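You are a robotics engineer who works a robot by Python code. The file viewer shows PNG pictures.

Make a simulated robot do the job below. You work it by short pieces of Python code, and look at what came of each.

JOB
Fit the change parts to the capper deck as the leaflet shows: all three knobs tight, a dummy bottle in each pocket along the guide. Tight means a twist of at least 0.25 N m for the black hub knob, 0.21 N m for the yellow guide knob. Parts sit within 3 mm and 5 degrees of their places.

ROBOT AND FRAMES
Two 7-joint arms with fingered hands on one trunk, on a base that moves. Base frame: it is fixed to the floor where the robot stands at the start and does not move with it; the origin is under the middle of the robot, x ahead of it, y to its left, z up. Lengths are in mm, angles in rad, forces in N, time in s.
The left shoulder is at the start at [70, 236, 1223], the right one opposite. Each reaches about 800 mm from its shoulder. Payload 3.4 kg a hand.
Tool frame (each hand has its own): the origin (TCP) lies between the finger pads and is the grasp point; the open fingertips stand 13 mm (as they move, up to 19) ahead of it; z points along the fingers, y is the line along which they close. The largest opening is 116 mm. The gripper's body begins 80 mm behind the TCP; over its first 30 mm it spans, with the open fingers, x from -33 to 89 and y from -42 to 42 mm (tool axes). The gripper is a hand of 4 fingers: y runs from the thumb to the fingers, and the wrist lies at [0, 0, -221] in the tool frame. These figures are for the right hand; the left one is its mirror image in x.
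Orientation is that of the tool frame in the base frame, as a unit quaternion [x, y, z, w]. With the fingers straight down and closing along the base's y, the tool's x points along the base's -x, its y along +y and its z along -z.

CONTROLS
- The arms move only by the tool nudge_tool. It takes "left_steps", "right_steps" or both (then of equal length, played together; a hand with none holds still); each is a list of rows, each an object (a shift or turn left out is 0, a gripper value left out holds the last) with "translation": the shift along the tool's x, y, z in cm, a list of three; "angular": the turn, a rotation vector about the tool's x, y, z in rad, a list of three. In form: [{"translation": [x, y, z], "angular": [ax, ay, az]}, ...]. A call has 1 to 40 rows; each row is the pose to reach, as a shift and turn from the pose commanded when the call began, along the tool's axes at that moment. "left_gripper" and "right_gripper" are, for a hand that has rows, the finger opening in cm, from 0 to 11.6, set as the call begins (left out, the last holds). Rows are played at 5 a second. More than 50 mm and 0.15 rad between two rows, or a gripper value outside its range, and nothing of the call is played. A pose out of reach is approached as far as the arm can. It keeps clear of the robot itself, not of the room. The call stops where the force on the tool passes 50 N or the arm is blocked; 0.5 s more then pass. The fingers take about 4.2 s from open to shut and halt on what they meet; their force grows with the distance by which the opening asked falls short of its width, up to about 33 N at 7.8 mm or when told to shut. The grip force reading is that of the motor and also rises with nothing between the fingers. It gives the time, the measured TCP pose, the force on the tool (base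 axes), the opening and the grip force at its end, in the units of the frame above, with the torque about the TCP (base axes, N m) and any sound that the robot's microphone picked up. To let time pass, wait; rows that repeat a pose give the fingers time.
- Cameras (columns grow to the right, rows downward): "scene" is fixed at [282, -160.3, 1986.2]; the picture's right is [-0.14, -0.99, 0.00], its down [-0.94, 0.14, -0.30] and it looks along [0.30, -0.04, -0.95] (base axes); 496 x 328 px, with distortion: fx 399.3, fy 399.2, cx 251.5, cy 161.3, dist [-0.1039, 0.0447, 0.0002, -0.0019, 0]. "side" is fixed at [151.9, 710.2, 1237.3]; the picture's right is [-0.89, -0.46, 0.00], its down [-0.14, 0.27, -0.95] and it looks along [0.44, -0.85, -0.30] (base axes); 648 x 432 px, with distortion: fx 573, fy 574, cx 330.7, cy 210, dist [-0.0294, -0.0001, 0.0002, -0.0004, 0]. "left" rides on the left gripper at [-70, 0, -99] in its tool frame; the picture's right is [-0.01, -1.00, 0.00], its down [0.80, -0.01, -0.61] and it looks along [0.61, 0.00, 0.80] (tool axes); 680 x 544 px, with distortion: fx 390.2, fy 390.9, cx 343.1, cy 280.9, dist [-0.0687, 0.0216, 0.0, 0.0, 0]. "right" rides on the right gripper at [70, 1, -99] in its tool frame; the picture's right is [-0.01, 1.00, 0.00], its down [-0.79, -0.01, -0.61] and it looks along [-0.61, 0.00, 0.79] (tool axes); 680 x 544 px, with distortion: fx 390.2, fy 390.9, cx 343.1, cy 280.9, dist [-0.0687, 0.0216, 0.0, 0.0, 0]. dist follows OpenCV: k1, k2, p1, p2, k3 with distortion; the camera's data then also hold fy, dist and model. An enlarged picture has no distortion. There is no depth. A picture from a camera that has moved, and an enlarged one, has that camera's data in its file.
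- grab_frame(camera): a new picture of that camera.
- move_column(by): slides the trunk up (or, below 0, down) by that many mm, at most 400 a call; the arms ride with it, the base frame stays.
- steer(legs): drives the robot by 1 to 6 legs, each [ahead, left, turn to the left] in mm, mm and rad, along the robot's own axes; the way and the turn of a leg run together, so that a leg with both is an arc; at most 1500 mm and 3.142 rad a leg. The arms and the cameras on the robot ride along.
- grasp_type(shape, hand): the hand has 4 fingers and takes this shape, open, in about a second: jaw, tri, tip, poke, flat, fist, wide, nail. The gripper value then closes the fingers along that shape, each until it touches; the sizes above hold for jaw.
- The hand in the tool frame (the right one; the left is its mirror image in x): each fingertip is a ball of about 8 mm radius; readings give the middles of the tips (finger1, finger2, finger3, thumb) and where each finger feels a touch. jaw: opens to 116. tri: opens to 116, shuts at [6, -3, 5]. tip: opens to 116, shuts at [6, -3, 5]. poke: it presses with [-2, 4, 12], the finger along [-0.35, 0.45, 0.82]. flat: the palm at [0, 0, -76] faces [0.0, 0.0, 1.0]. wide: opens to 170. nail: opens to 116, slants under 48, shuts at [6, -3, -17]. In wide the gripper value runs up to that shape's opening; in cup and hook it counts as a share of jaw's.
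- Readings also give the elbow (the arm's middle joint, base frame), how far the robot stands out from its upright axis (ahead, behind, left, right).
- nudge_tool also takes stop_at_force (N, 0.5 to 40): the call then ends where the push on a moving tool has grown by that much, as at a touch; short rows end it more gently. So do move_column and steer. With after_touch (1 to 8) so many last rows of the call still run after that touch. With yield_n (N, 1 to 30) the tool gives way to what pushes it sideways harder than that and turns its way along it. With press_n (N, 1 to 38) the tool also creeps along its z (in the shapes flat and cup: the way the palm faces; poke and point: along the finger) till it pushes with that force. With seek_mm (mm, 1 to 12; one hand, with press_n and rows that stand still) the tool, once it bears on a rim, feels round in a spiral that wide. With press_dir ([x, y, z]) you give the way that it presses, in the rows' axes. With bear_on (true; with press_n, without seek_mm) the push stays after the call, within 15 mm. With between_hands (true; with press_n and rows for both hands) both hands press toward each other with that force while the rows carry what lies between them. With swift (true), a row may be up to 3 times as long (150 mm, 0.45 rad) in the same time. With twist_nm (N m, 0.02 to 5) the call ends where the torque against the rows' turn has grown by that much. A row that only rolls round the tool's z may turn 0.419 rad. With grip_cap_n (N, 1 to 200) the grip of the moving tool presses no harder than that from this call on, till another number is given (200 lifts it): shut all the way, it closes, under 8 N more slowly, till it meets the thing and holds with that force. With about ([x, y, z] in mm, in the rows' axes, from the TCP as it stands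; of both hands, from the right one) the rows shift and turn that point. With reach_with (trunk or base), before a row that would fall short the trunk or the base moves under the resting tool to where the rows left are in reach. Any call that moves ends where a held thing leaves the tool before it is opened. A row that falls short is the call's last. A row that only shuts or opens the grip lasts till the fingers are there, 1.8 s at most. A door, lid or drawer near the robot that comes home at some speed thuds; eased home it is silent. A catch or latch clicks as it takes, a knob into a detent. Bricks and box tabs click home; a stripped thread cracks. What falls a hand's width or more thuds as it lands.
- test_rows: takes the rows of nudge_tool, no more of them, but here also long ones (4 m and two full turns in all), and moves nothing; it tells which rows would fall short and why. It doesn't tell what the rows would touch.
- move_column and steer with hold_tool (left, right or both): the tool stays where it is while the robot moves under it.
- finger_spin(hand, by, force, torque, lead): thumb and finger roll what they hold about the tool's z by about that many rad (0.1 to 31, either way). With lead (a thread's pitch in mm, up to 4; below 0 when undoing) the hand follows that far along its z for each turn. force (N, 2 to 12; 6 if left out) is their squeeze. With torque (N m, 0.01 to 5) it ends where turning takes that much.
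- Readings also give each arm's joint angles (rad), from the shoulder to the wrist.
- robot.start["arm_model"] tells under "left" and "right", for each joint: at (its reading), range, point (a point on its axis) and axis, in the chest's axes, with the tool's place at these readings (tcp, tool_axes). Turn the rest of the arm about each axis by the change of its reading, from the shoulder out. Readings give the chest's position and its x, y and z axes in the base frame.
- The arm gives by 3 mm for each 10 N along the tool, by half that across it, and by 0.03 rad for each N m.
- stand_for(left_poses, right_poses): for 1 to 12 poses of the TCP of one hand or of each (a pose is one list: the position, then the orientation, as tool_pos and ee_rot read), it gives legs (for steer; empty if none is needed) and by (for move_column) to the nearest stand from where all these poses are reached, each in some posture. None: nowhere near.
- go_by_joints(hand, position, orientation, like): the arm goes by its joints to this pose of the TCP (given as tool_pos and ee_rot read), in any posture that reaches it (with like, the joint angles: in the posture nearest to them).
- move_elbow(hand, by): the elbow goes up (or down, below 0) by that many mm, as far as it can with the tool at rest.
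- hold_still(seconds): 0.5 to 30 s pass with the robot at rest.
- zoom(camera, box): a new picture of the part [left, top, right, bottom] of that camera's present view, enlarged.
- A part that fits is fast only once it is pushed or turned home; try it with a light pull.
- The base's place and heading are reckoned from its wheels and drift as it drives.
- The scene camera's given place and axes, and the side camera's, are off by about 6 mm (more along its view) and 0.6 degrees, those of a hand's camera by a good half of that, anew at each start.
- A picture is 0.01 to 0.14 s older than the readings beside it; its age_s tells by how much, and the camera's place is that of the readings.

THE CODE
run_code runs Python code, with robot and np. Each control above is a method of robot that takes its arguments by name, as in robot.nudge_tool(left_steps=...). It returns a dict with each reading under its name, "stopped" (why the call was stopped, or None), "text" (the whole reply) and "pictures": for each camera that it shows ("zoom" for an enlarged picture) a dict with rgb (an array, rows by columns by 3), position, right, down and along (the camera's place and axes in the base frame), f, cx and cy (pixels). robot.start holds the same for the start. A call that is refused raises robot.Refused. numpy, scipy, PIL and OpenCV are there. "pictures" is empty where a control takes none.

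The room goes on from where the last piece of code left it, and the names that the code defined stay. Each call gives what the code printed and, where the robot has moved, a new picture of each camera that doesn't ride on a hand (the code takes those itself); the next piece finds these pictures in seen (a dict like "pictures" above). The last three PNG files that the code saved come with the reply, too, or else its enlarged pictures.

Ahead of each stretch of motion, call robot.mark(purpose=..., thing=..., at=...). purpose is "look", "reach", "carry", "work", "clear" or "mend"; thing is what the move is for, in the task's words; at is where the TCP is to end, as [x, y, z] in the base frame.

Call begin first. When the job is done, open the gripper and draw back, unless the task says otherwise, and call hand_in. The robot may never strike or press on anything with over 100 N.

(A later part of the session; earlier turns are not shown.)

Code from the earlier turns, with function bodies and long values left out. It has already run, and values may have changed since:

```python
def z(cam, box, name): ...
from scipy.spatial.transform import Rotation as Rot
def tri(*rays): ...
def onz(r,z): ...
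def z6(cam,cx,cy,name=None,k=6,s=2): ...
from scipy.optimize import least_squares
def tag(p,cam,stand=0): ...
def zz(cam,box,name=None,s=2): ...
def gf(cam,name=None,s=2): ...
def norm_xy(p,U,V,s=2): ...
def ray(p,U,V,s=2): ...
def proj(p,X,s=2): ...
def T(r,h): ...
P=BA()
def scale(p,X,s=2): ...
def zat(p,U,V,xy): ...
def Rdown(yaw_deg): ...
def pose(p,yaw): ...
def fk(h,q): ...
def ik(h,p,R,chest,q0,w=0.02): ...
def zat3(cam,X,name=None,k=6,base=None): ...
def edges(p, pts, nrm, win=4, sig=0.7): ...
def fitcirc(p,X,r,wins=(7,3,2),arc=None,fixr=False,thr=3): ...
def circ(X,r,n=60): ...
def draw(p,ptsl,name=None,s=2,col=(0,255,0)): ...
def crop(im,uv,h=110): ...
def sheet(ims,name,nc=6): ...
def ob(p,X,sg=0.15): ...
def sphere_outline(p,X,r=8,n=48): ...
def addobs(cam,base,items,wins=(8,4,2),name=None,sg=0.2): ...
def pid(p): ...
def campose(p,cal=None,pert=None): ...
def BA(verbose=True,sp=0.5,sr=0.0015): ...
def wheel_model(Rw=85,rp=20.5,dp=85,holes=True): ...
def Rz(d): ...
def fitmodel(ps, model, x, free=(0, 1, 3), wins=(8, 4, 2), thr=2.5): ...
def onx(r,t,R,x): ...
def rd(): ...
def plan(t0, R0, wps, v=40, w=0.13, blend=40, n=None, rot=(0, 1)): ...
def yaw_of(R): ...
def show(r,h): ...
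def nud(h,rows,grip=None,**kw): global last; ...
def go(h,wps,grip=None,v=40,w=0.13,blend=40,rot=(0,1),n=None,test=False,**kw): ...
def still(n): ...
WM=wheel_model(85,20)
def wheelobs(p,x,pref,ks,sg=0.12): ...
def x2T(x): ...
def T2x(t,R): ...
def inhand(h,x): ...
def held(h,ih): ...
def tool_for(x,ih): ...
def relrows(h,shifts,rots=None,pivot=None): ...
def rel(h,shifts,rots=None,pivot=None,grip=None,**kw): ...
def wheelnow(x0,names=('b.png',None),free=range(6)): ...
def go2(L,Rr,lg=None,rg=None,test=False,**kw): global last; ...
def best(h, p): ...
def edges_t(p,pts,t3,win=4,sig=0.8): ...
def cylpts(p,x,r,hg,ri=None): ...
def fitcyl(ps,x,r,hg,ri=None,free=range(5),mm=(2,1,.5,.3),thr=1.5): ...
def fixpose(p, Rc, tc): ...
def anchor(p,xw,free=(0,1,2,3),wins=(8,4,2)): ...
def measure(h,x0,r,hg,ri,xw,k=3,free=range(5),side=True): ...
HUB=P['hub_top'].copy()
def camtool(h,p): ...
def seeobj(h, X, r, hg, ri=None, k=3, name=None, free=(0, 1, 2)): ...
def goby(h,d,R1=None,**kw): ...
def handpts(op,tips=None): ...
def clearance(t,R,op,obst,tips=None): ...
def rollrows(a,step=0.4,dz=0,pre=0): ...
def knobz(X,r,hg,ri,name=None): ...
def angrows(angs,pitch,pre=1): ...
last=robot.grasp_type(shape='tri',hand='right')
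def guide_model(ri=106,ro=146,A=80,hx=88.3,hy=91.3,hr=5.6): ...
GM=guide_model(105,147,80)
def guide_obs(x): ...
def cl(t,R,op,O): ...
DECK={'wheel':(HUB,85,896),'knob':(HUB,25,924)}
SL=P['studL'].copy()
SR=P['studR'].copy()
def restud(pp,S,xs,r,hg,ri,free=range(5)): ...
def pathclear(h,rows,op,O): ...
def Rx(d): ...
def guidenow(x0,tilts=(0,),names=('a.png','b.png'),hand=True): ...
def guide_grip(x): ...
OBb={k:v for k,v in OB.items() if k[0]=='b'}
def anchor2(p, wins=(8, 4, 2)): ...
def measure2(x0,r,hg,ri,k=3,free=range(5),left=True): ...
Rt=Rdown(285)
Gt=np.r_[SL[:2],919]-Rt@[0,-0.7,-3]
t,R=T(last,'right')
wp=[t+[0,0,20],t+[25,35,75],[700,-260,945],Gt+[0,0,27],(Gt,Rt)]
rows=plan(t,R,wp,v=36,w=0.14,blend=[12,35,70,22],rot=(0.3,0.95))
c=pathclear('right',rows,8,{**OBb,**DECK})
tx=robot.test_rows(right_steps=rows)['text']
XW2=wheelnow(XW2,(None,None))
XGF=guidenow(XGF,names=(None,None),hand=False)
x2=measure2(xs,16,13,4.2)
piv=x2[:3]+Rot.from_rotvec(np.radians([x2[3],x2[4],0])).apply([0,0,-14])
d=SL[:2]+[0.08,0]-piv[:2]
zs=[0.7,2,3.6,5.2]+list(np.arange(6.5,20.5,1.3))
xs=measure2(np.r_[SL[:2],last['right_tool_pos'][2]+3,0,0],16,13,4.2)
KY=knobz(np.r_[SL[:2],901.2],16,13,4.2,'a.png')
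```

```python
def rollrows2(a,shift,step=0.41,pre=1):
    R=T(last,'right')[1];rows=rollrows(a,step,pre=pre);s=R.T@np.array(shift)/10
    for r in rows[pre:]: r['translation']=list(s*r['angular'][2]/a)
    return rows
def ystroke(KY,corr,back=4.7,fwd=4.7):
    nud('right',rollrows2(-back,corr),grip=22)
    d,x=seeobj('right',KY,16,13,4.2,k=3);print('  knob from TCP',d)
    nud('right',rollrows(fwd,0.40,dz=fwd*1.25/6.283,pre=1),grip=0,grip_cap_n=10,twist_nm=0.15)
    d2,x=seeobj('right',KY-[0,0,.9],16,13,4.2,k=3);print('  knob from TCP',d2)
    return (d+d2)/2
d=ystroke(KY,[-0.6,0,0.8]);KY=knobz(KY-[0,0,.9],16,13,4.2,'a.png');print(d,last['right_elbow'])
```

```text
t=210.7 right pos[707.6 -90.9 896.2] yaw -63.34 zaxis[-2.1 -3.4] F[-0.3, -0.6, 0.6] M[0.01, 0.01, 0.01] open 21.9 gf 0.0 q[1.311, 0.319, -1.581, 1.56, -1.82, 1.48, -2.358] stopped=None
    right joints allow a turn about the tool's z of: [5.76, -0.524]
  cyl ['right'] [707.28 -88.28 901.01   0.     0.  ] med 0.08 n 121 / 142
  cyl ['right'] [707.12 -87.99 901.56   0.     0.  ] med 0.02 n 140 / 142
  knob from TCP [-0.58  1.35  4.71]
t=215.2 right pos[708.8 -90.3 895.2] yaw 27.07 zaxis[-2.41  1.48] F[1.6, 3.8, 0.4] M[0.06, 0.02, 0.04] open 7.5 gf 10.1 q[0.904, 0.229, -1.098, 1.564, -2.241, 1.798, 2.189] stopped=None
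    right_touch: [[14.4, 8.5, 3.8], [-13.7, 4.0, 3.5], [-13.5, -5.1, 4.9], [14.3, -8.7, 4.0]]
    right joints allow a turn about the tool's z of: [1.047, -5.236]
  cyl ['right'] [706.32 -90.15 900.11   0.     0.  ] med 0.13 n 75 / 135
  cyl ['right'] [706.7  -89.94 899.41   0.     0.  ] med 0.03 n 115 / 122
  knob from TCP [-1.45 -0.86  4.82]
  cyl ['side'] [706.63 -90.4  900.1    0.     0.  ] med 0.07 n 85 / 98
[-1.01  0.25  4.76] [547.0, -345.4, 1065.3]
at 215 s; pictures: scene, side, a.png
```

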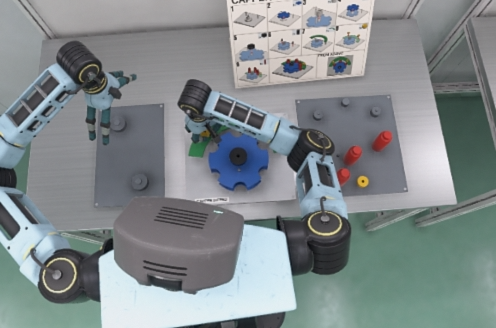

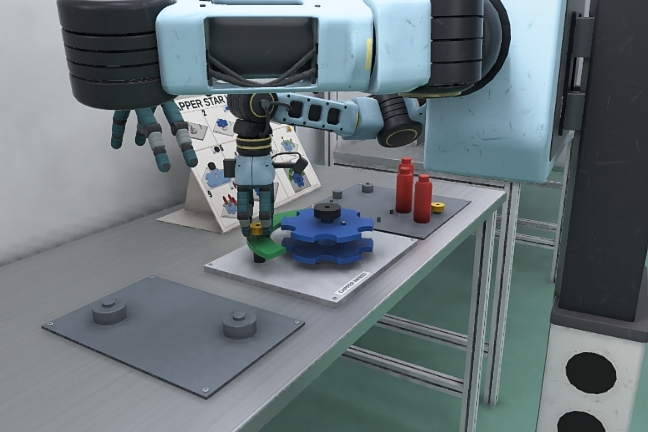

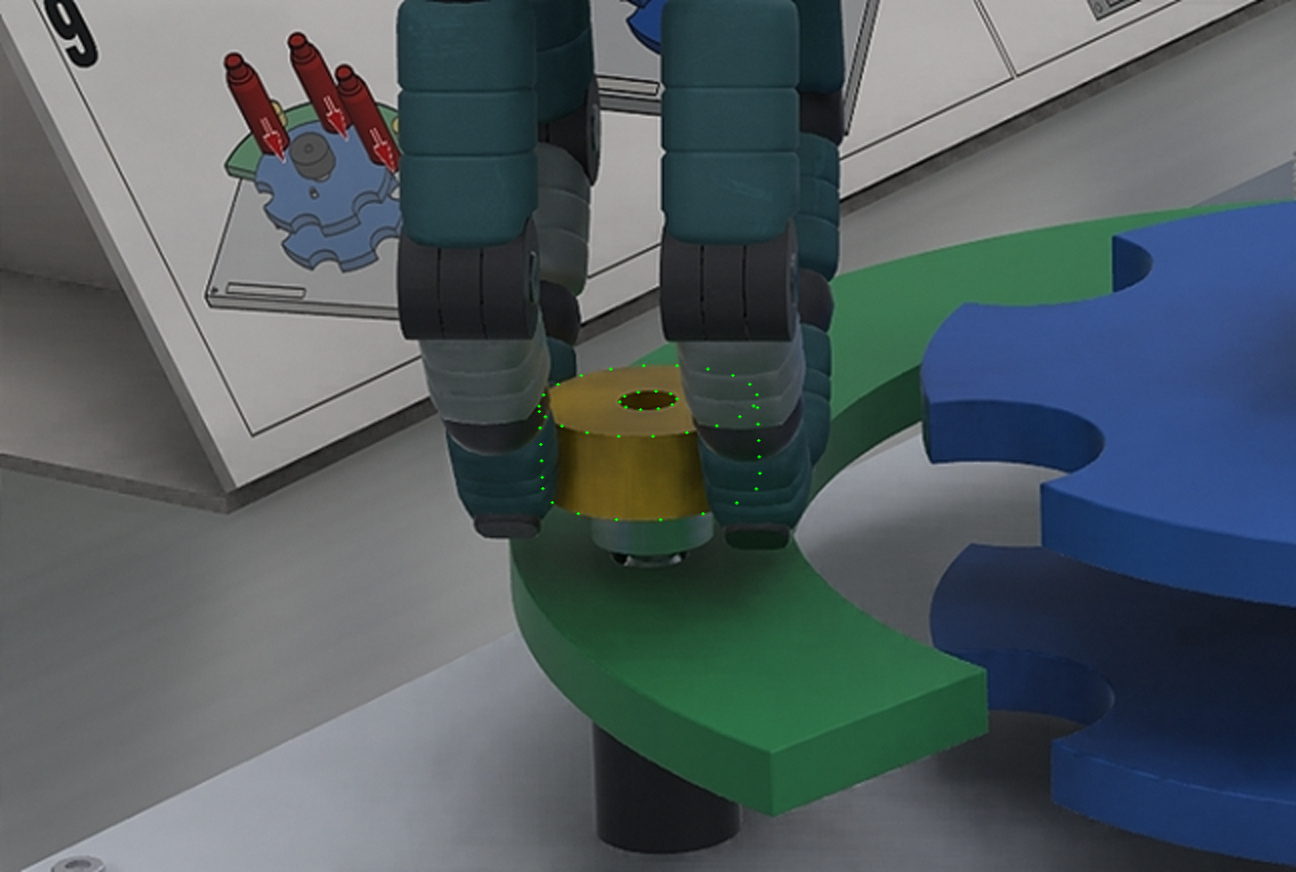

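```python
corr=np.array([-0.8,0.9,2.3])
for i in range(3):
    d=ystroke(KY,corr);KY=knobz(KY-[0,0,.9],16,13,4.2,'a.png')
    corr=np.clip(0.6*(d-[0,0,2.5]),-1,1)
    if last['stopped']: break
```

```text
t=219.3 right pos[706.9 -90.9 899.9] yaw -63.44 zaxis[2.75 0.65] F[-0.4, -0.2, -0.6] M[0.02, -0.02, 0.01] open 21.6 gf 0.0 q[1.321, 0.325, -1.588, 1.574, -1.813, 1.471, -2.347] stopped=None
    right joints allow a turn about the tool's z of: [5.76, -0.524]
  cyl ['right'] [706.83 -89.47 900.1    0.     0.  ] med 0.07 n 120 / 141
  cyl ['right'] [706.71 -89.27 900.5    0.     0.  ] med 0.02 n 135 / 141
  knob from TCP [0.24 0.43 1.55]
t=223.6 right pos[707.4 -90.5 897.3] yaw 27.29 zaxis[-2.41  1.47] F[-1.8, 0.8, -0.6] M[0.01, 0.02, 0.03] open 5.0 gf 9.7 q[0.923, 0.234, -1.114, 1.56, -2.218, 1.792, 2.194] stopped=None
    right_touch: [[14.0, 6.4, 4.8], [-13.8, 5.8, 5.6], [-13.8, -6.7, 4.7], [14.3, -6.8, 4.1]]
    right joints allow a turn about the tool's z of: [1.047, -5.236]
  cyl ['right'] [707.34 -89.74 899.2    0.     0.  ] med 0.12 n 79 / 129
  cyl ['right'] [707.5  -89.67 898.95   0.     0.  ] med 0.07 n 94 / 109
  knob from TCP [-0.33 -1.03  2.25]
  cyl ['side'] [706.63 -90.4  899.17   0.     0.  ] med 0.07 n 77 / 97
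t=227.7 right pos[706.8 -90.7 897.5] yaw -63.34 zaxis[-1.45 -6.16] F[-0.9, 1.1, -0.2] M[-0.01, 0.03, -0.01] open 23.0 gf 0.0 q[1.319, 0.321, -1.588, 1.567, -1.812, 1.478, -2.349] stopped=None
    right joints allow a turn about the tool's z of: [5.76, -0.524]
  cyl ['right'] [706.11 -89.17 899.17   0.     0.  ] med 0.11 n 85 / 142
  cyl ['right'] [706.34 -89.61 898.3    0.     0.  ] med 0.02 n 132 / 141
  knob from TCP [-0.03  0.91  1.56]
t=232.2 right pos[706.6 -90.6 896.8] yaw 27.07 zaxis[3.89 0.94] F[3.1, -1.3, 1.5] M[0.05, -0.02, 0.06] open 1.3 gf 10.4 q[0.925, 0.239, -1.122, 1.569, -2.218, 1.785, 2.203] stopped=None
    right_touch: [[14.3, 7.4, 4.0], [-14.2, 7.1, 5.4], [-14.1, -5.8, 4.1], [15.4, -4.5, 4.9]]
    right joints allow a turn about the tool's z of: [1.047, -5.236]
  cyl ['right'] [705.38 -90.29 898.27   0.     0.  ] med 0.27 n 36 / 115
  cyl ['right'] [706.62 -89.63 896.43   0.     0.  ] med 0.06 n 81 / 96
  knob from TCP [-1.05  0.31  2.46]
  cyl ['side'] [706.63 -90.4  898.22   0.     0.  ] med 0.07 n 76 / 87
t=236.3 right pos[707.3 -89.7 895.3] yaw -63.34 zaxis[2.75 0.65] F[0.5, -0.3, -0.3] M[-0.03, 0.02, 0.01] open 23.1 gf 0.1 q[1.312, 0.321, -1.588, 1.567, -1.822, 1.471, -2.351] stopped=None
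    right joints allow a turn about the tool's z of: [5.76, -0.524]
Traceback (most recent call last):
  File "code77", line 8, in ystroke
    d,x=seeobj('right',KY,16,13,4.2,k=3);print('  knob from TCP',d)
        ~~~~~~^^^^^^^^^^^^^^^^^^^^^^^^^^
  File "code35", line 5, in seeobj
    x=fitcyl([p],np.r_[X[:3],0,0],r,hg,ri,free=(0,1),mm=(4,2,1));x=fitcyl([p],x,r,hg,ri,free=free,mm=(1.5,1,.5,.3))
  File "code29", line 28, in fitcyl
    so=least_squares(f,x[free],loss='cauchy',f_scale=max(0.1,w/8));x[free]=so.x
  File "code29", line 27, in f
    return np.concatenate([(((proj(p,cylpts(p,xx,r,hg,ri)[0],1)-e)*n).sum(1))[s>thr]*k for p,(e,n,s),k in zip(ps,E,sc)])
                              ~~~~~~~~~~~~~~~~~~~~~~~~~~~~~~~~~^~
ValueError: operands could not be broadcast together with shapes (90,2) (142,2)
at 236 s; pictures: scene, side, a.png
```

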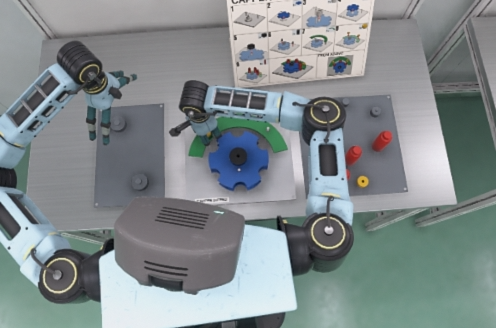

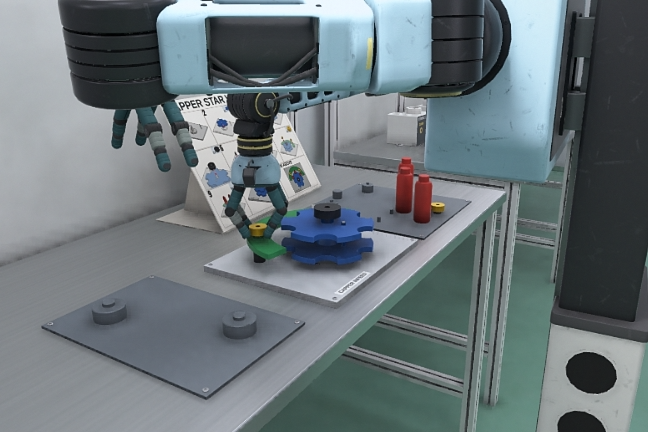

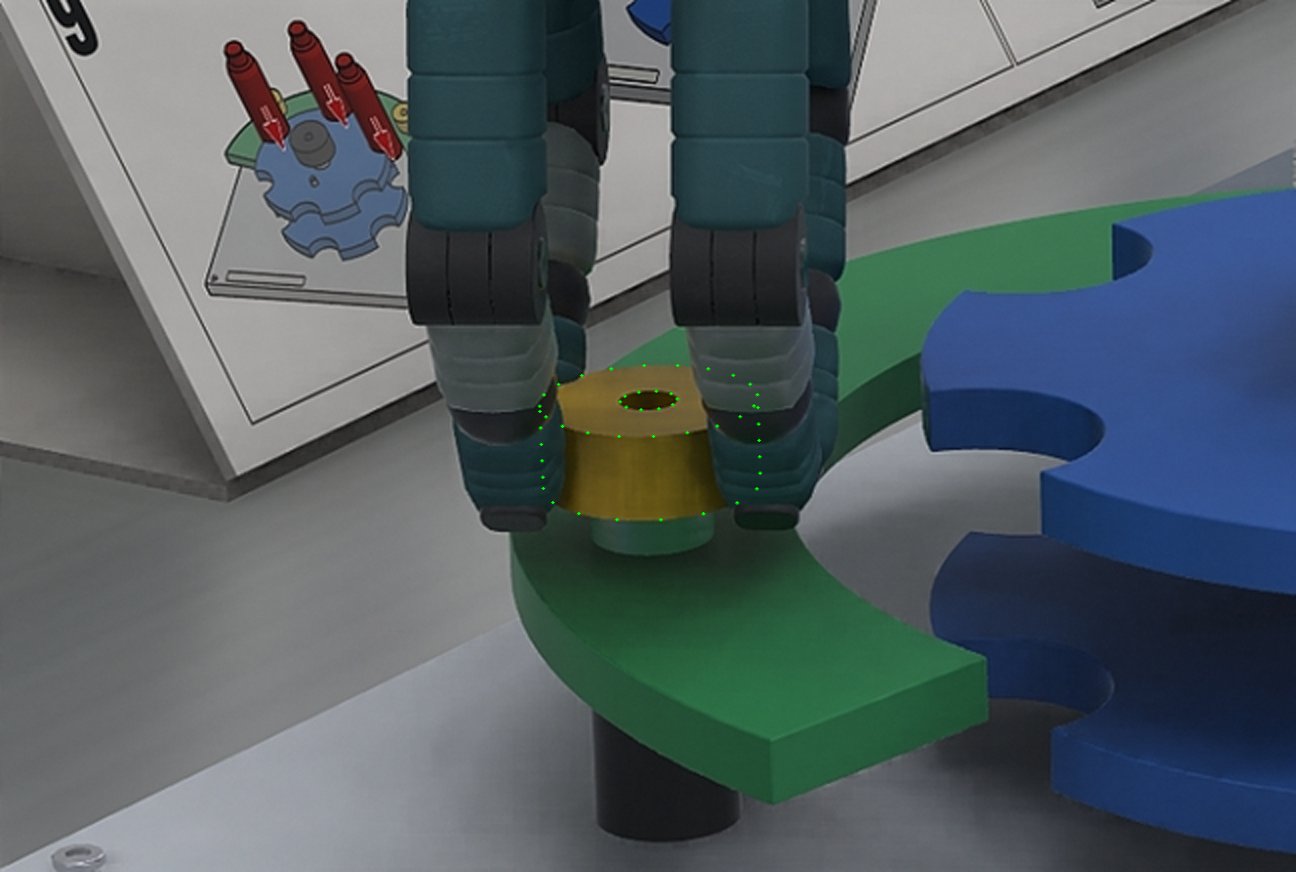

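```python
b=gf('right','a.png',1);print(b['rgb'].mean())
try:
    d,x=seeobj('right',KY,16,13,4.2,k=3,name='b.png');print(d)
except Exception as ex: print('fit failed',ex);zat3('right',KY,'b.png',k=3,base=b)
KY=knobz(KY,16,13,4.2,'c.png')
```

```text
126.06050857843137
fit failed operands could not be broadcast together with shapes (90,2) (142,2) 
  cyl ['side'] [706.63 -90.4  898.22   0.     0.  ] med 0.07 n 116 / 125
at 236 s; pictures: a.png, b.png, c.png
```

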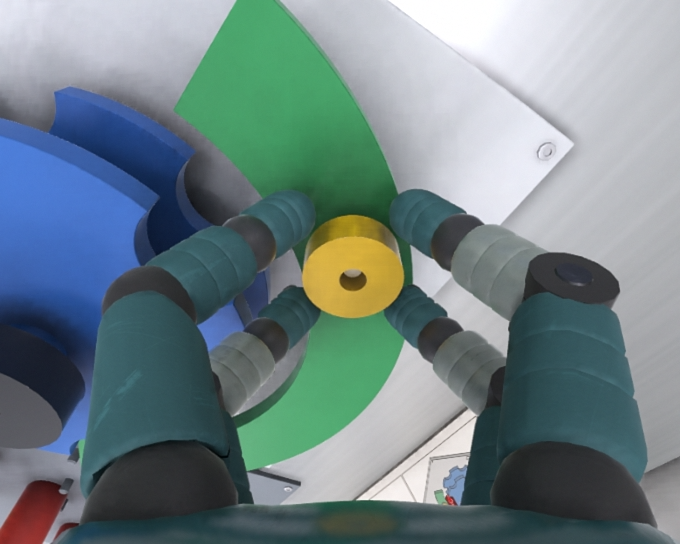

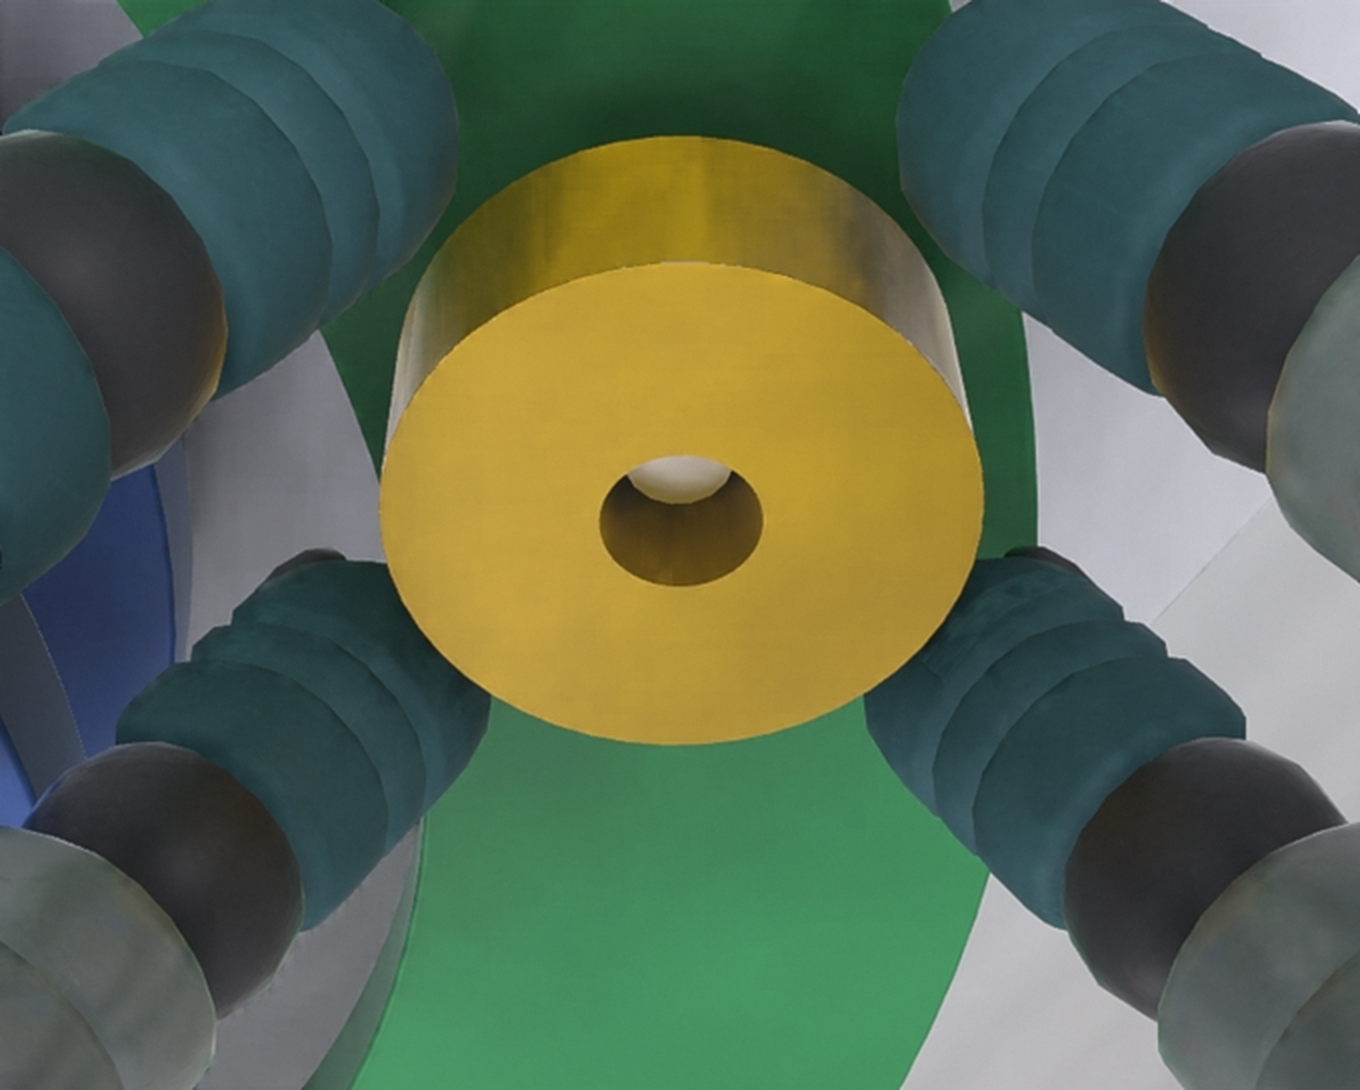

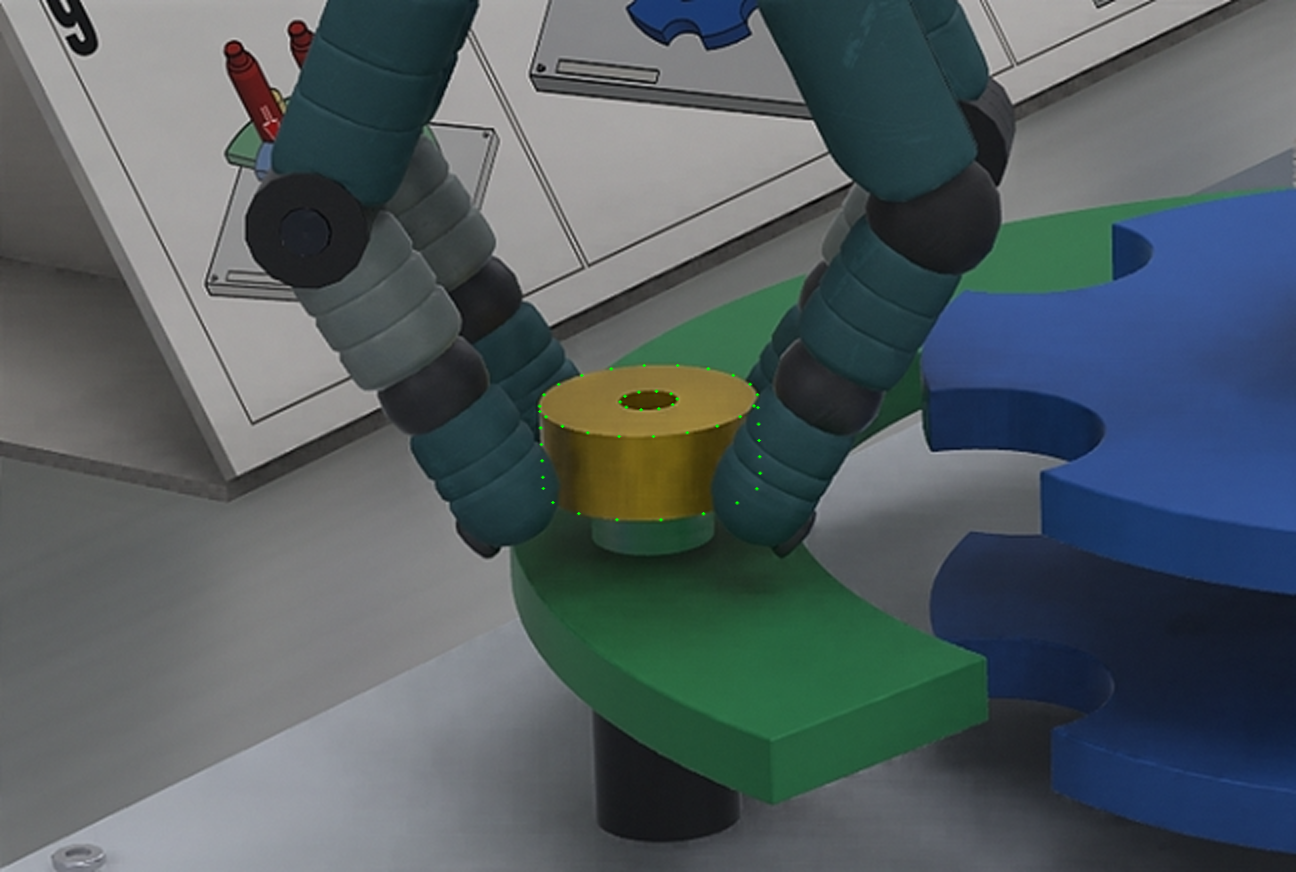

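```python
def fitcyl(ps,x,r,hg,ri=None,free=range(5),mm=(2,1,.5,.3),thr=1.5):
    x=np.array(x,float);free=list(free)
    for w in mm:
        sc=[scale(p,x[:3],1) for p in ps]
        E=[edges_t(p,*cylpts(p,x,r,hg,ri),max(1.5,w/s)) for p,s in zip(ps,sc)]
        def f(y):
            xx=x.copy();xx[free]+=y
            return np.concatenate([(((proj(p,cylpts(p,xx,r,hg,ri)[0],1)-e)*n).sum(1))[s>thr]*k for p,(e,n,s),k in zip(ps,E,sc)])
        so=least_squares(f,np.zeros(len(free)),loss='cauchy',f_scale=max(0.1,w/8),bounds=(-2*w-1,2*w+1));x[free]+=so.x
    print('  cyl',[p['cam'] for p in ps],x,'med',round(float(np.median(np.abs(so.fun))),2),'n',int((np.abs(so.fun)<0.15).sum()),'/',len(so.fun))
    return x
d,x=seeobj('right',KY,16,13,4.2,k=3);print(d)
nud('right',rollrows(4.7,0.40,dz=4.7*1.25/6.283,pre=1),grip=0,grip_cap_n=10,twist_nm=0.15)
KY=knobz(KY-[0,0,.9],16,13,4.2,'a.png')
if not last['stopped']:
    nud('right',rollrows2(-4.2,np.clip(0.6*(d-[0,0,2.5]),-1,1)),grip=22)
    angs=[0.15,0.5,0.85,1.2,1.5,1.75,1.9]+list(np.arange(2.0,4.2,0.08))
    nud('right',angrows(angs,1.25),grip=0,grip_cap_n=20,twist_nm=0.29)
    KY=knobz(KY-[0,0,.6],16,13,4.2,'a.png')
```

```text
cyl ['right'] [706.05 -88.87 898.22   0.     0.  ] med 0.09 n 119 / 141
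  cyl ['right'] [705.9  -88.6  898.74   0.     0.  ] med 0.02 n 130 / 141
[-0.19  0.04  2.99]
t=241.0 right pos[706.5 -92.1 894.2] yaw 27.29 zaxis[-2.41  1.47] F[-0.4, -2.9, -0.3] M[0.0, 0.01, 0.05] open 5.6 gf 10.1 q[0.925, 0.241, -1.127, 1.566, -2.215, 1.78, 2.199] stopped=None
    right_touch: [[13.9, 5.8, 4.3], [-14.1, 7.7, 4.2], [-13.5, -7.3, 4.2], [13.4, -4.7, 3.4]]
    right joints allow a turn about the tool's z of: [1.047, -5.236]
  cyl ['side'] [706.63 -90.4  897.29   0.     0.  ] med 0.07 n 78 / 95
t=244.9 right pos[705.2 -90.9 894.6] yaw -91.94 zaxis[-0.05 -2.83] F[0.1, -0.2, 0.6] M[-0.01, 0.02, 0.01] open 22.6 gf 0.0 q[1.295, 0.321, -1.571, 1.567, -1.836, 1.484, -1.855] stopped=None
    right joints allow a turn about the tool's z of: [5.236, -1.047]
t=253.1 right pos[705.  -89.4 893.5] yaw 95.27 zaxis[-5.39 -5.91] F[0.3, 0.5, -0.3] M[-0.12, 0.06, 0.2] open 0.6 gf 19.8 q[1.052, 0.279, -1.285, 1.553, -2.072, 1.684, 1.082] stopped=stopped in row 23 (right hand): the torque grew by the amount asked; the commanded pose is now the measured one
    right_touch: [[15.7, 7.3, 3.0], [-14.1, 1.0, 1.7], [-13.6, -2.5, 1.2], [17.2, -2.0, 2.9]]
    right joints allow a turn about the tool's z of: [2.269, -4.189]
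    stopped in row 23 (right hand): the torque grew by the amount asked; the commanded pose is now the measured one
  cyl ['side'] [706.63 -90.4  896.71   0.     0.  ] med 0.08 n 55 / 87
at 253 s; pictures: scene, side, a.png
```

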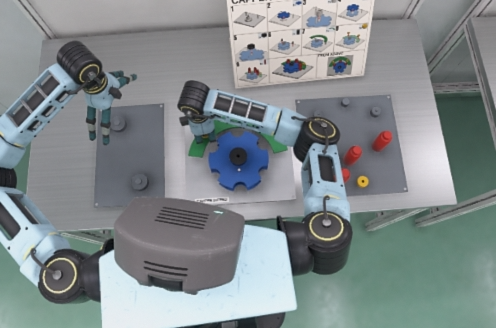

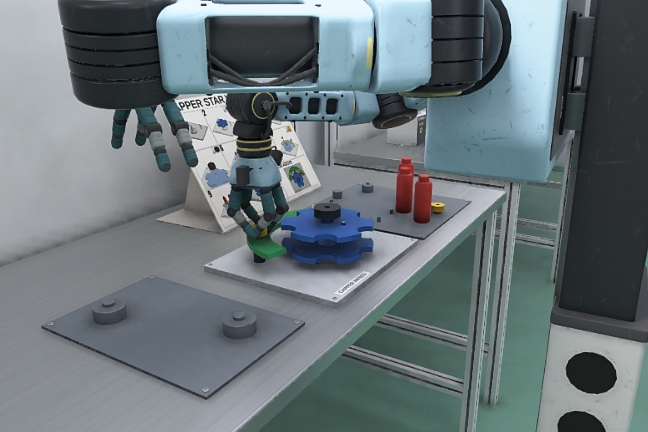

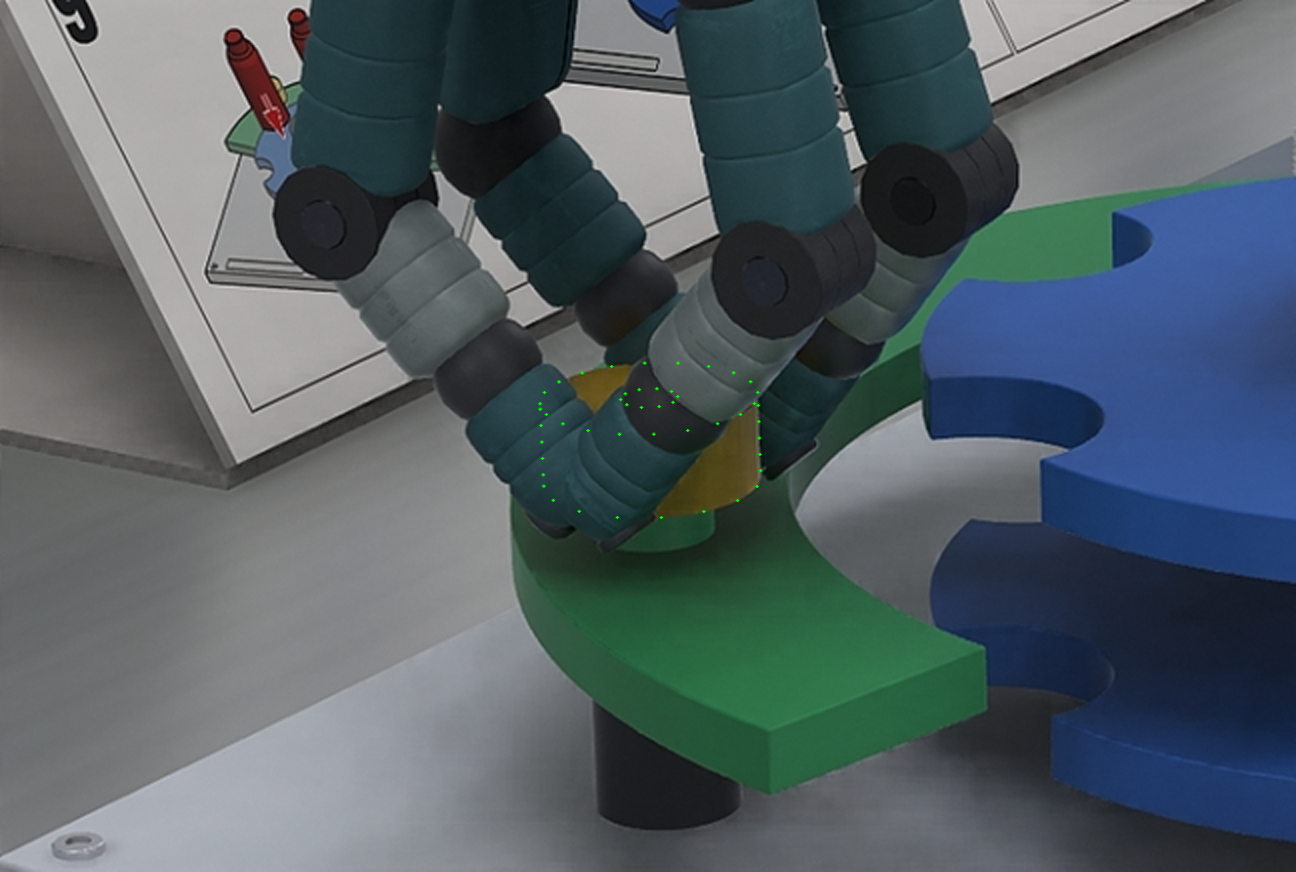

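```python
nud('right',angrows([0.02,0.04,0.04],0,pre=0),twist_nm=0.3)
```

```text
t=253.9 right pos[704.9 -89.4 893.4] yaw 93.16 zaxis[-9.7  -7.34] F[-1.5, 0.8, 0.4] M[-0.04, 0.03, 0.33] open 0.7 gf 20.3 q[1.049, 0.278, -1.281, 1.553, -2.073, 1.688, 1.114] stopped=None
    right_touch: [[15.0, 5.7, 3.4], [-13.8, 1.2, 2.9], [-14.3, -2.9, 0.6], [18.2, -2.5, 2.4]]
    right joints allow a turn about the tool's z of: [2.269, -4.189]
at 254 s; pictures: scene, side
```

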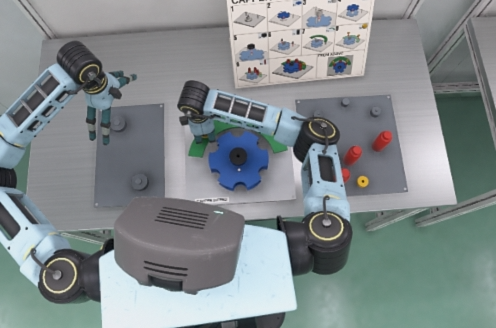

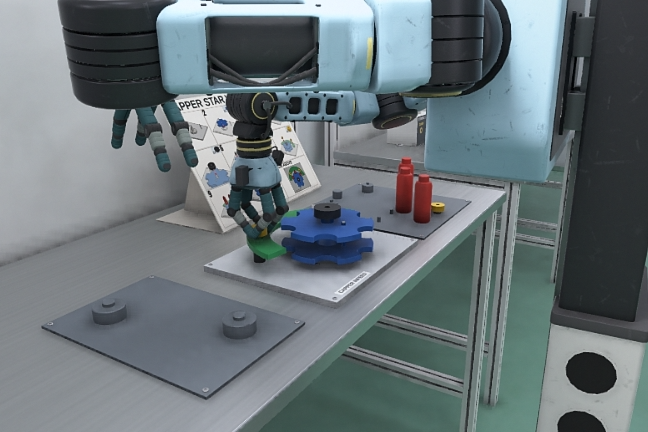

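```python
robot.mark(purpose='clear',thing='first yellow guide knob',at=[SL[0],SL[1],950])
nud('right',still(1),grip=22)
Y2=P['y2'].copy();Rg=Rdown(52);G=Y2-[0,0,2]
robot.mark(purpose='reach',thing='second yellow guide knob',at=list(G))
t,R=T(last,'right');wp=[[t[0],t[1],962],[630,-440,962],[G[0],G[1],962],(G+[-2,-3,28],Rg)]
rows=plan(t,R,wp,v=40,w=0.14,blend=[40,90,25],rot=(0.1,0.8))
c=pathclear('right',rows[1:],26,{**OBb,**DECK});tx=robot.test_rows(right_steps=rows)['text'];print(len(rows),c,tx)
assert c[1]>8 and tx.startswith('every')
nud('right',rows,grip=26)
d,x=seeobj('right',Y2,16,13,4.2,k=3.5,name='b.png');print(d)
b=gf('right','a.png',1)
KYL=knobz(KY,16,13,4.2,'c.png')
```

```text
t=255.2 right pos[704.7 -89.5 893.5] yaw 92.59 zaxis[-5.53 -5.78] F[-0.4, -0.1, -0.8] M[0.01, -0.04, -0.01] open 22.4 gf 0.0 q[1.047, 0.279, -1.279, 1.555, -2.075, 1.686, 1.122] stopped=None
    left_mean force: [-0.05, 0.0, 0.15]
    right_mean force: [-0.61, 0.37, -0.53]
    right joints allow a turn about the tool's z of: [2.269, -4.189]
19 ('b2', 19.0) every row is in reach
right fingertips at the last pose, as now bent (base frame): [[479.0, -533.0, 865.0], [502.0, -503.0, 864.0], [533.0, -527.0, 864.0], [510.0, -556.0, 864.0]]
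t=260.3 right pos[ 506.7 -529.9  870.1] yaw 52.21 zaxis[-1.76  3.59] F[0.0, 0.7, 0.8] M[0.0, -0.03, 0.02] open 25.5 gf 0.0 q[0.698, 1.97, -1.384, 2.196, -1.689, 0.876, 0.956] stopped=None
    right joints allow a turn about the tool's z of: [1.92, -3.84]
  cyl ['right'] [ 506.17 -526.3   845.86    0.      0.  ] med 0.03 n 136 / 141
  cyl ['right'] [ 506.18 -526.29  845.83    0.      0.  ] med 0.03 n 139 / 141
[  0.47   2.65 -23.29]
  cyl ['side'] [706.63 -90.4  896.85   0.     0.  ] med 0.07 n 134 / 140
at 260 s; pictures: scene, side, b.png, a.png, c.png
```

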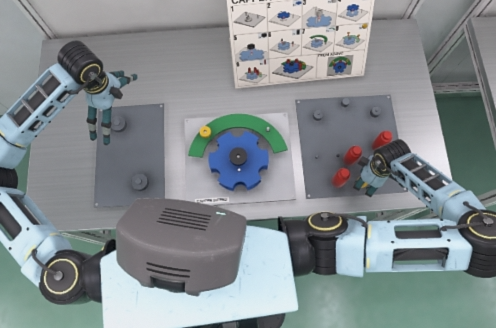

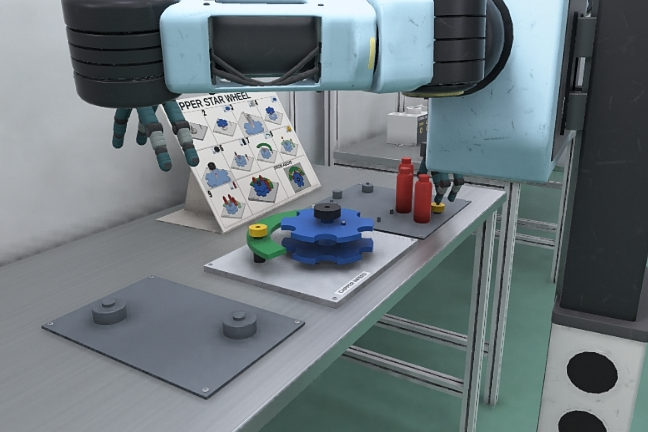

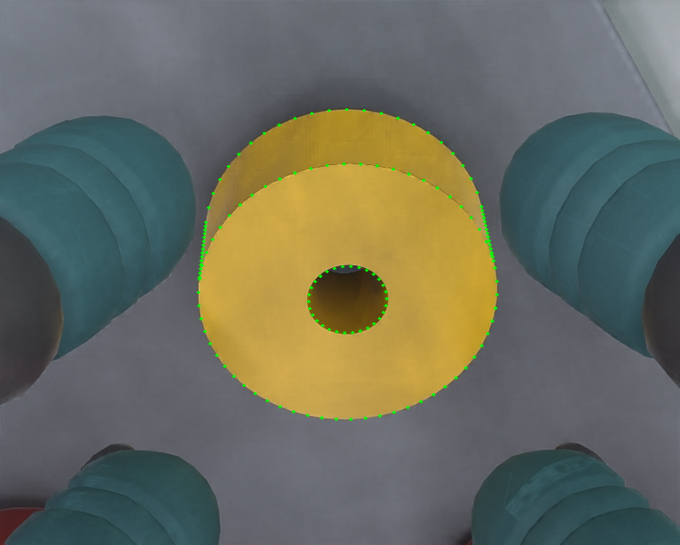

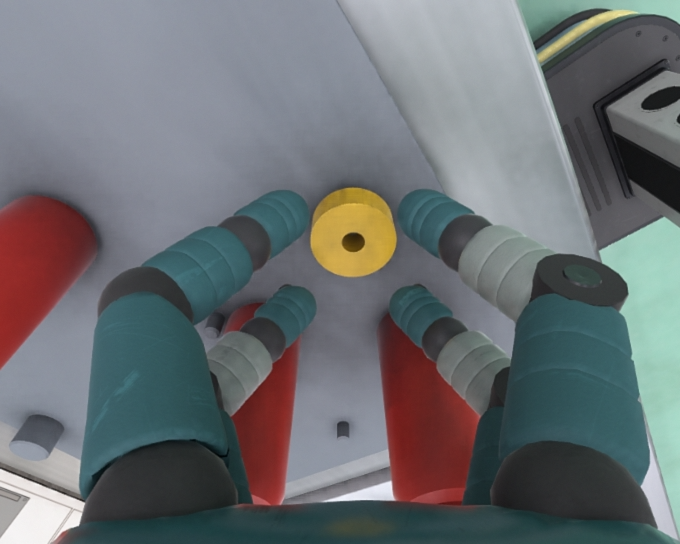

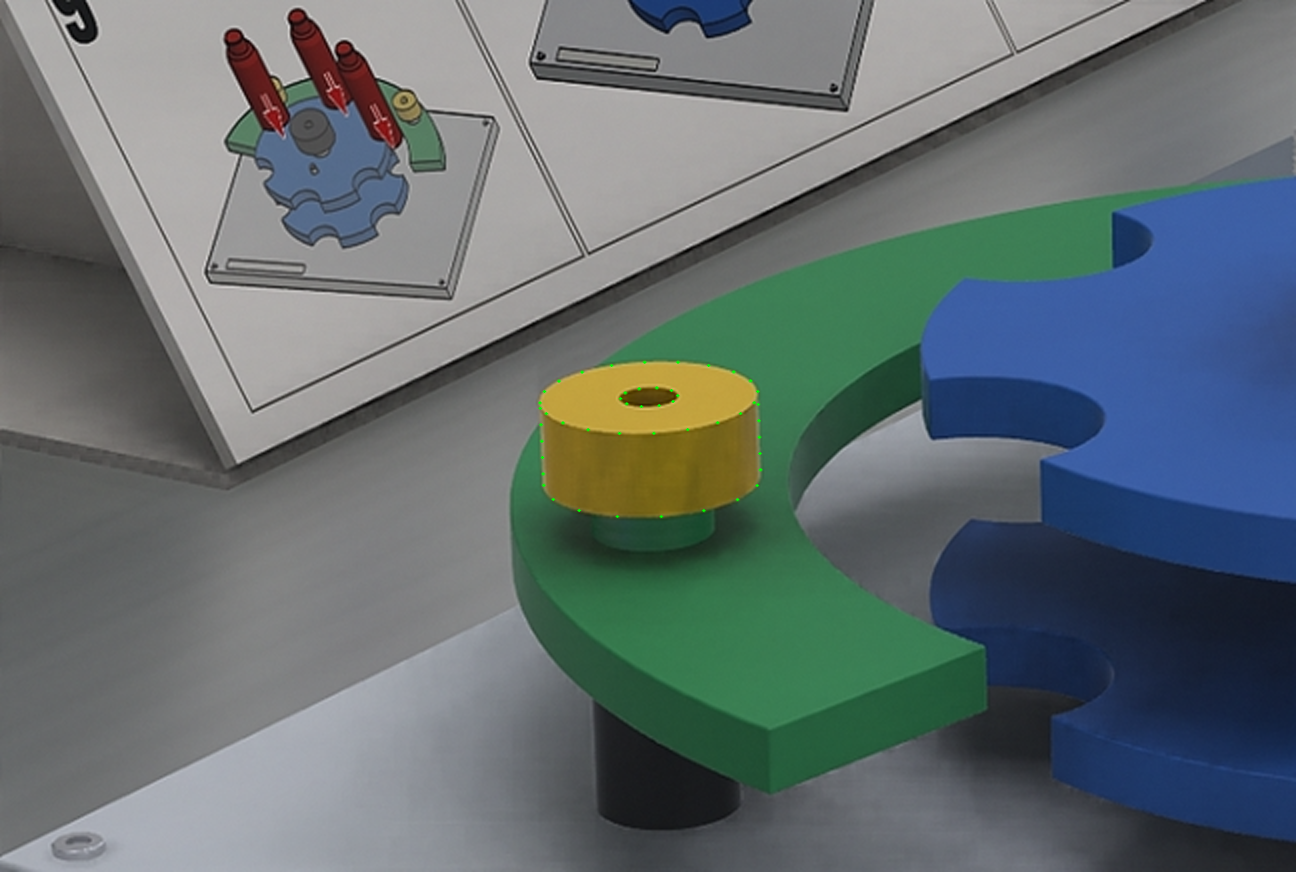

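```python
XW2=wheelnow(XW2,(None,None));XGF=guidenow(XGF,names=(None,None),hand=False)
t,R=T(last,'right');G=t+d-[0,0,2]
go('right',[G+[0,0,14],(G,Rg)],v=12,blend=10,grip=23)
d,x=seeobj('right',Y2,16,13,4.2,k=3,name='b.png');print(d)
if np.abs(d-[0,0,2]).max()<1.8:
    e=d-[0,0,2]
    rel('right',[e]*5,grip=0,grip_cap_n=8);print(last['right_fingertips'])
    d,x=seeobj('right',Y2,16,13,4.2,k=3,name='c.png',free=range(5));print(T(last,'right')[1].T@d)
```

```text
wheel [ 611.8  -174.7   895.74  174.84    0.04    0.02] (0.22, 420) hub [ 611.72 -174.57  914.36]
guide [ 611.82 -173.82  875.82  355.39    0.04    0.06] (0.19, 280)
  hole bottoms [array([707.16, -89.91, 865.77]), array([ 692.48, -271.91,  865.67])]
t=261.4 right pos[ 505.9 -527.8  844. ] yaw 51.69 zaxis[6.33 5.29] F[0.1, 0.6, 0.2] M[0.01, -0.02, 0.0] open 23.2 gf 0.0 q[0.667, 1.906, -1.421, 2.159, -1.761, 0.82, 1.014] stopped=None
    right joints allow a turn about the tool's z of: [1.92, -4.014]
  cyl ['right'] [ 506.69 -527.48  845.86    0.      0.  ] med 0.05 n 128 / 141
  cyl ['right'] [ 506.78 -527.36  845.6     0.      0.  ] med 0.03 n 134 / 142
[-0.32 -0.89  1.23]
t=263.0 right pos[ 506.5 -528.6  842.8] yaw 51.69 zaxis[6.33 5.29] F[0.3, -0.1, 0.6] M[0.01, -0.04, 0.0] open 8.9 gf 7.7 q[0.665, 1.902, -1.422, 2.155, -1.761, 0.817, 1.012] stopped=None
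    left_mean force: [0.28, 0.01, -0.02]
    right_mean force: [-0.02, -0.2, 0.36]
    right_touch: [[14.3, 7.8, 3.4], [-13.9, 5.4, 2.5], [-14.6, -6.2, 2.4], [14.8, -5.9, 3.7]]
    right joints allow a turn about the tool's z of: [1.92, -4.014]
[[19.5, 9.5, 2.8], [-18.4, 9.5, 2.6], [-19.1, -8.4, 2.6], [19.1, -8.5, 3.5]]
  cyl ['right'] [ 506.14 -527.98  845.86    0.      0.  ] med 0.28 n 42 / 135
  cyl ['right'] [ 505.41 -528.78  847.58    0.66    0.15] med 0.06 n 106 / 118
[ 0.94  0.23 -3.92]
at 263 s; pictures: scene, side, b.png, c.png
```

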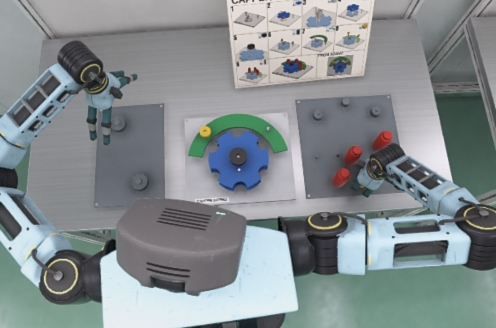

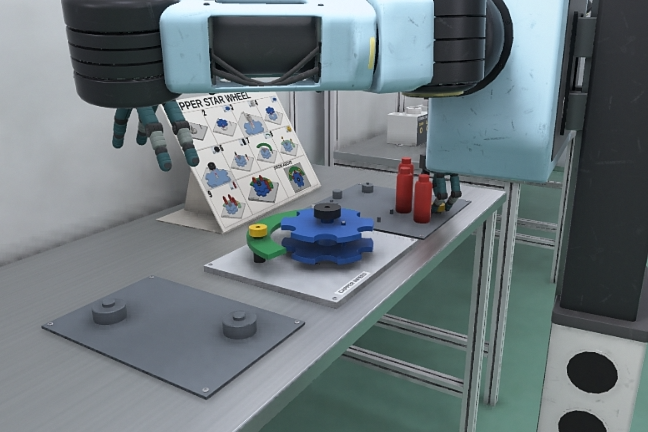

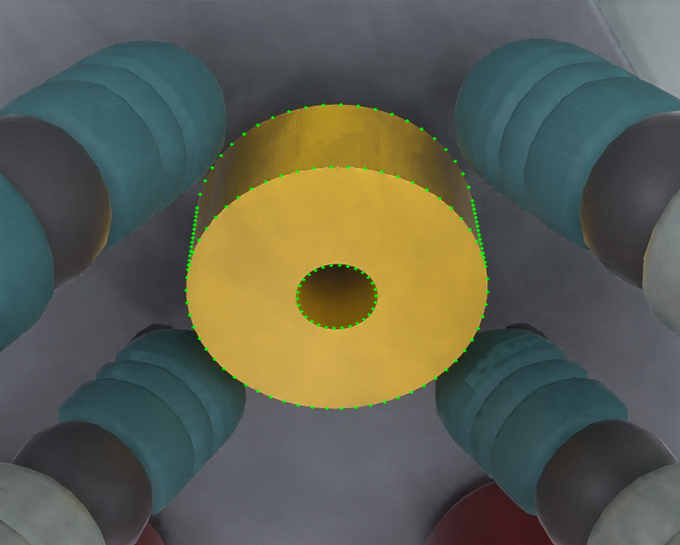

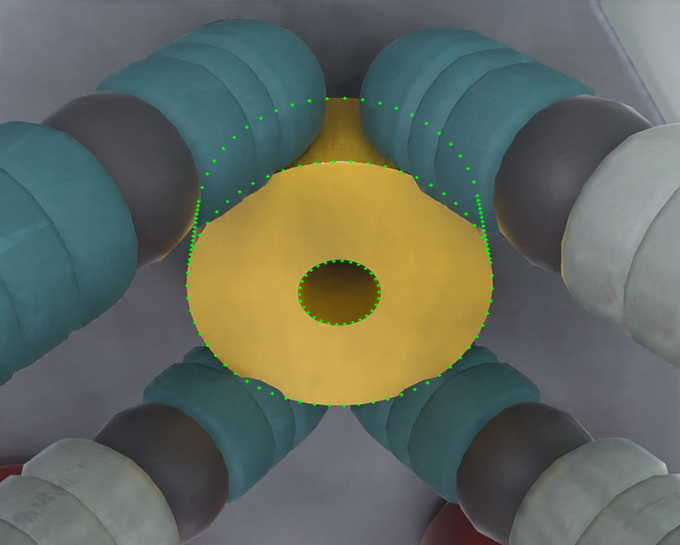

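```python
Rt=Rdown(212);Gt=np.r_[SR[:2],919]-Rt@[0.5,0.2,-3.5]
robot.mark(purpose='carry',thing='second yellow guide knob',at=[SR[0],SR[1],899])
t,R=T(last,'right')
lift=[{'translation':list(R.T@[0,0,z]/10),'angular':[0,0,0]} for z in(6,22,48,74,97)]
rest=plan(t+[0,0,97],R,[[t[0],t[1],968],[610,-440,968],Gt+[0,0,32],(Gt,Rt)],v=36,w=0.147,blend=[20,60,25],rot=(0.04,0.97))
for r_ in rest: r_['translation']=list(np.array(r_['translation'])+R.T@[0,0,9.7])
rows=lift+rest[1:]
c=pathclear('right',rows,8,{**OBb,**DECK});tx=robot.test_rows(right_steps=rows)['text'];print(len(rows),c,tx)
assert c[1]>8 and tx.startswith('every')
nud('right',rows)
xs=measure2(np.r_[SR[:2],last['right_tool_pos'][2]+3.5,0,0],16,13,4.2);print(SR)
b=gf('right','a.png',1)
```

```text
27 ('b2', 17.4) every row is in reach
right fingertips at the last pose, as now bent (base frame): [[713.0, -270.0, 911.0], [681.0, -290.0, 911.0], [671.0, -275.0, 911.0], [703.0, -254.0, 911.0]]
t=269.1 right pos[ 691.9 -271.   914.2] yaw -147.84 zaxis[ 0.29 -8.24] F[-0.1, -0.4, -0.3] M[0.02, 0.02, 0.0] open 8.4 gf 8.4 q[0.977, 0.873, -1.154, 1.929, -1.943, 1.651, -1.171] stopped=None
    right_touch: [[13.8, 7.1, 3.5], [-13.7, 5.5, 3.2], [-14.5, -5.9, 3.6], [14.0, -6.5, 4.2]]
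    right joints allow a turn about the tool's z of: [4.363, -1.745]
  anchor [ 0.56  1.2  -0.97 -0.1   0.    0.  ] (0.26, 119)
  cyl ['right'] [ 690.68 -270.6   917.7     0.      0.  ] med 0.19 n 51 / 136
  cyl ['right'] [ 691.28 -270.19  918.7     0.      0.  ] med 0.09 n 70 / 114
  cyl ['right', 'side'] [ 691.1  -270.17  918.4    -1.52   -0.63] med 0.07 n 164 / 203
[ 692.73 -272.29  892.49]
at 269 s; pictures: scene, side, b.png, c.png, a.png
```

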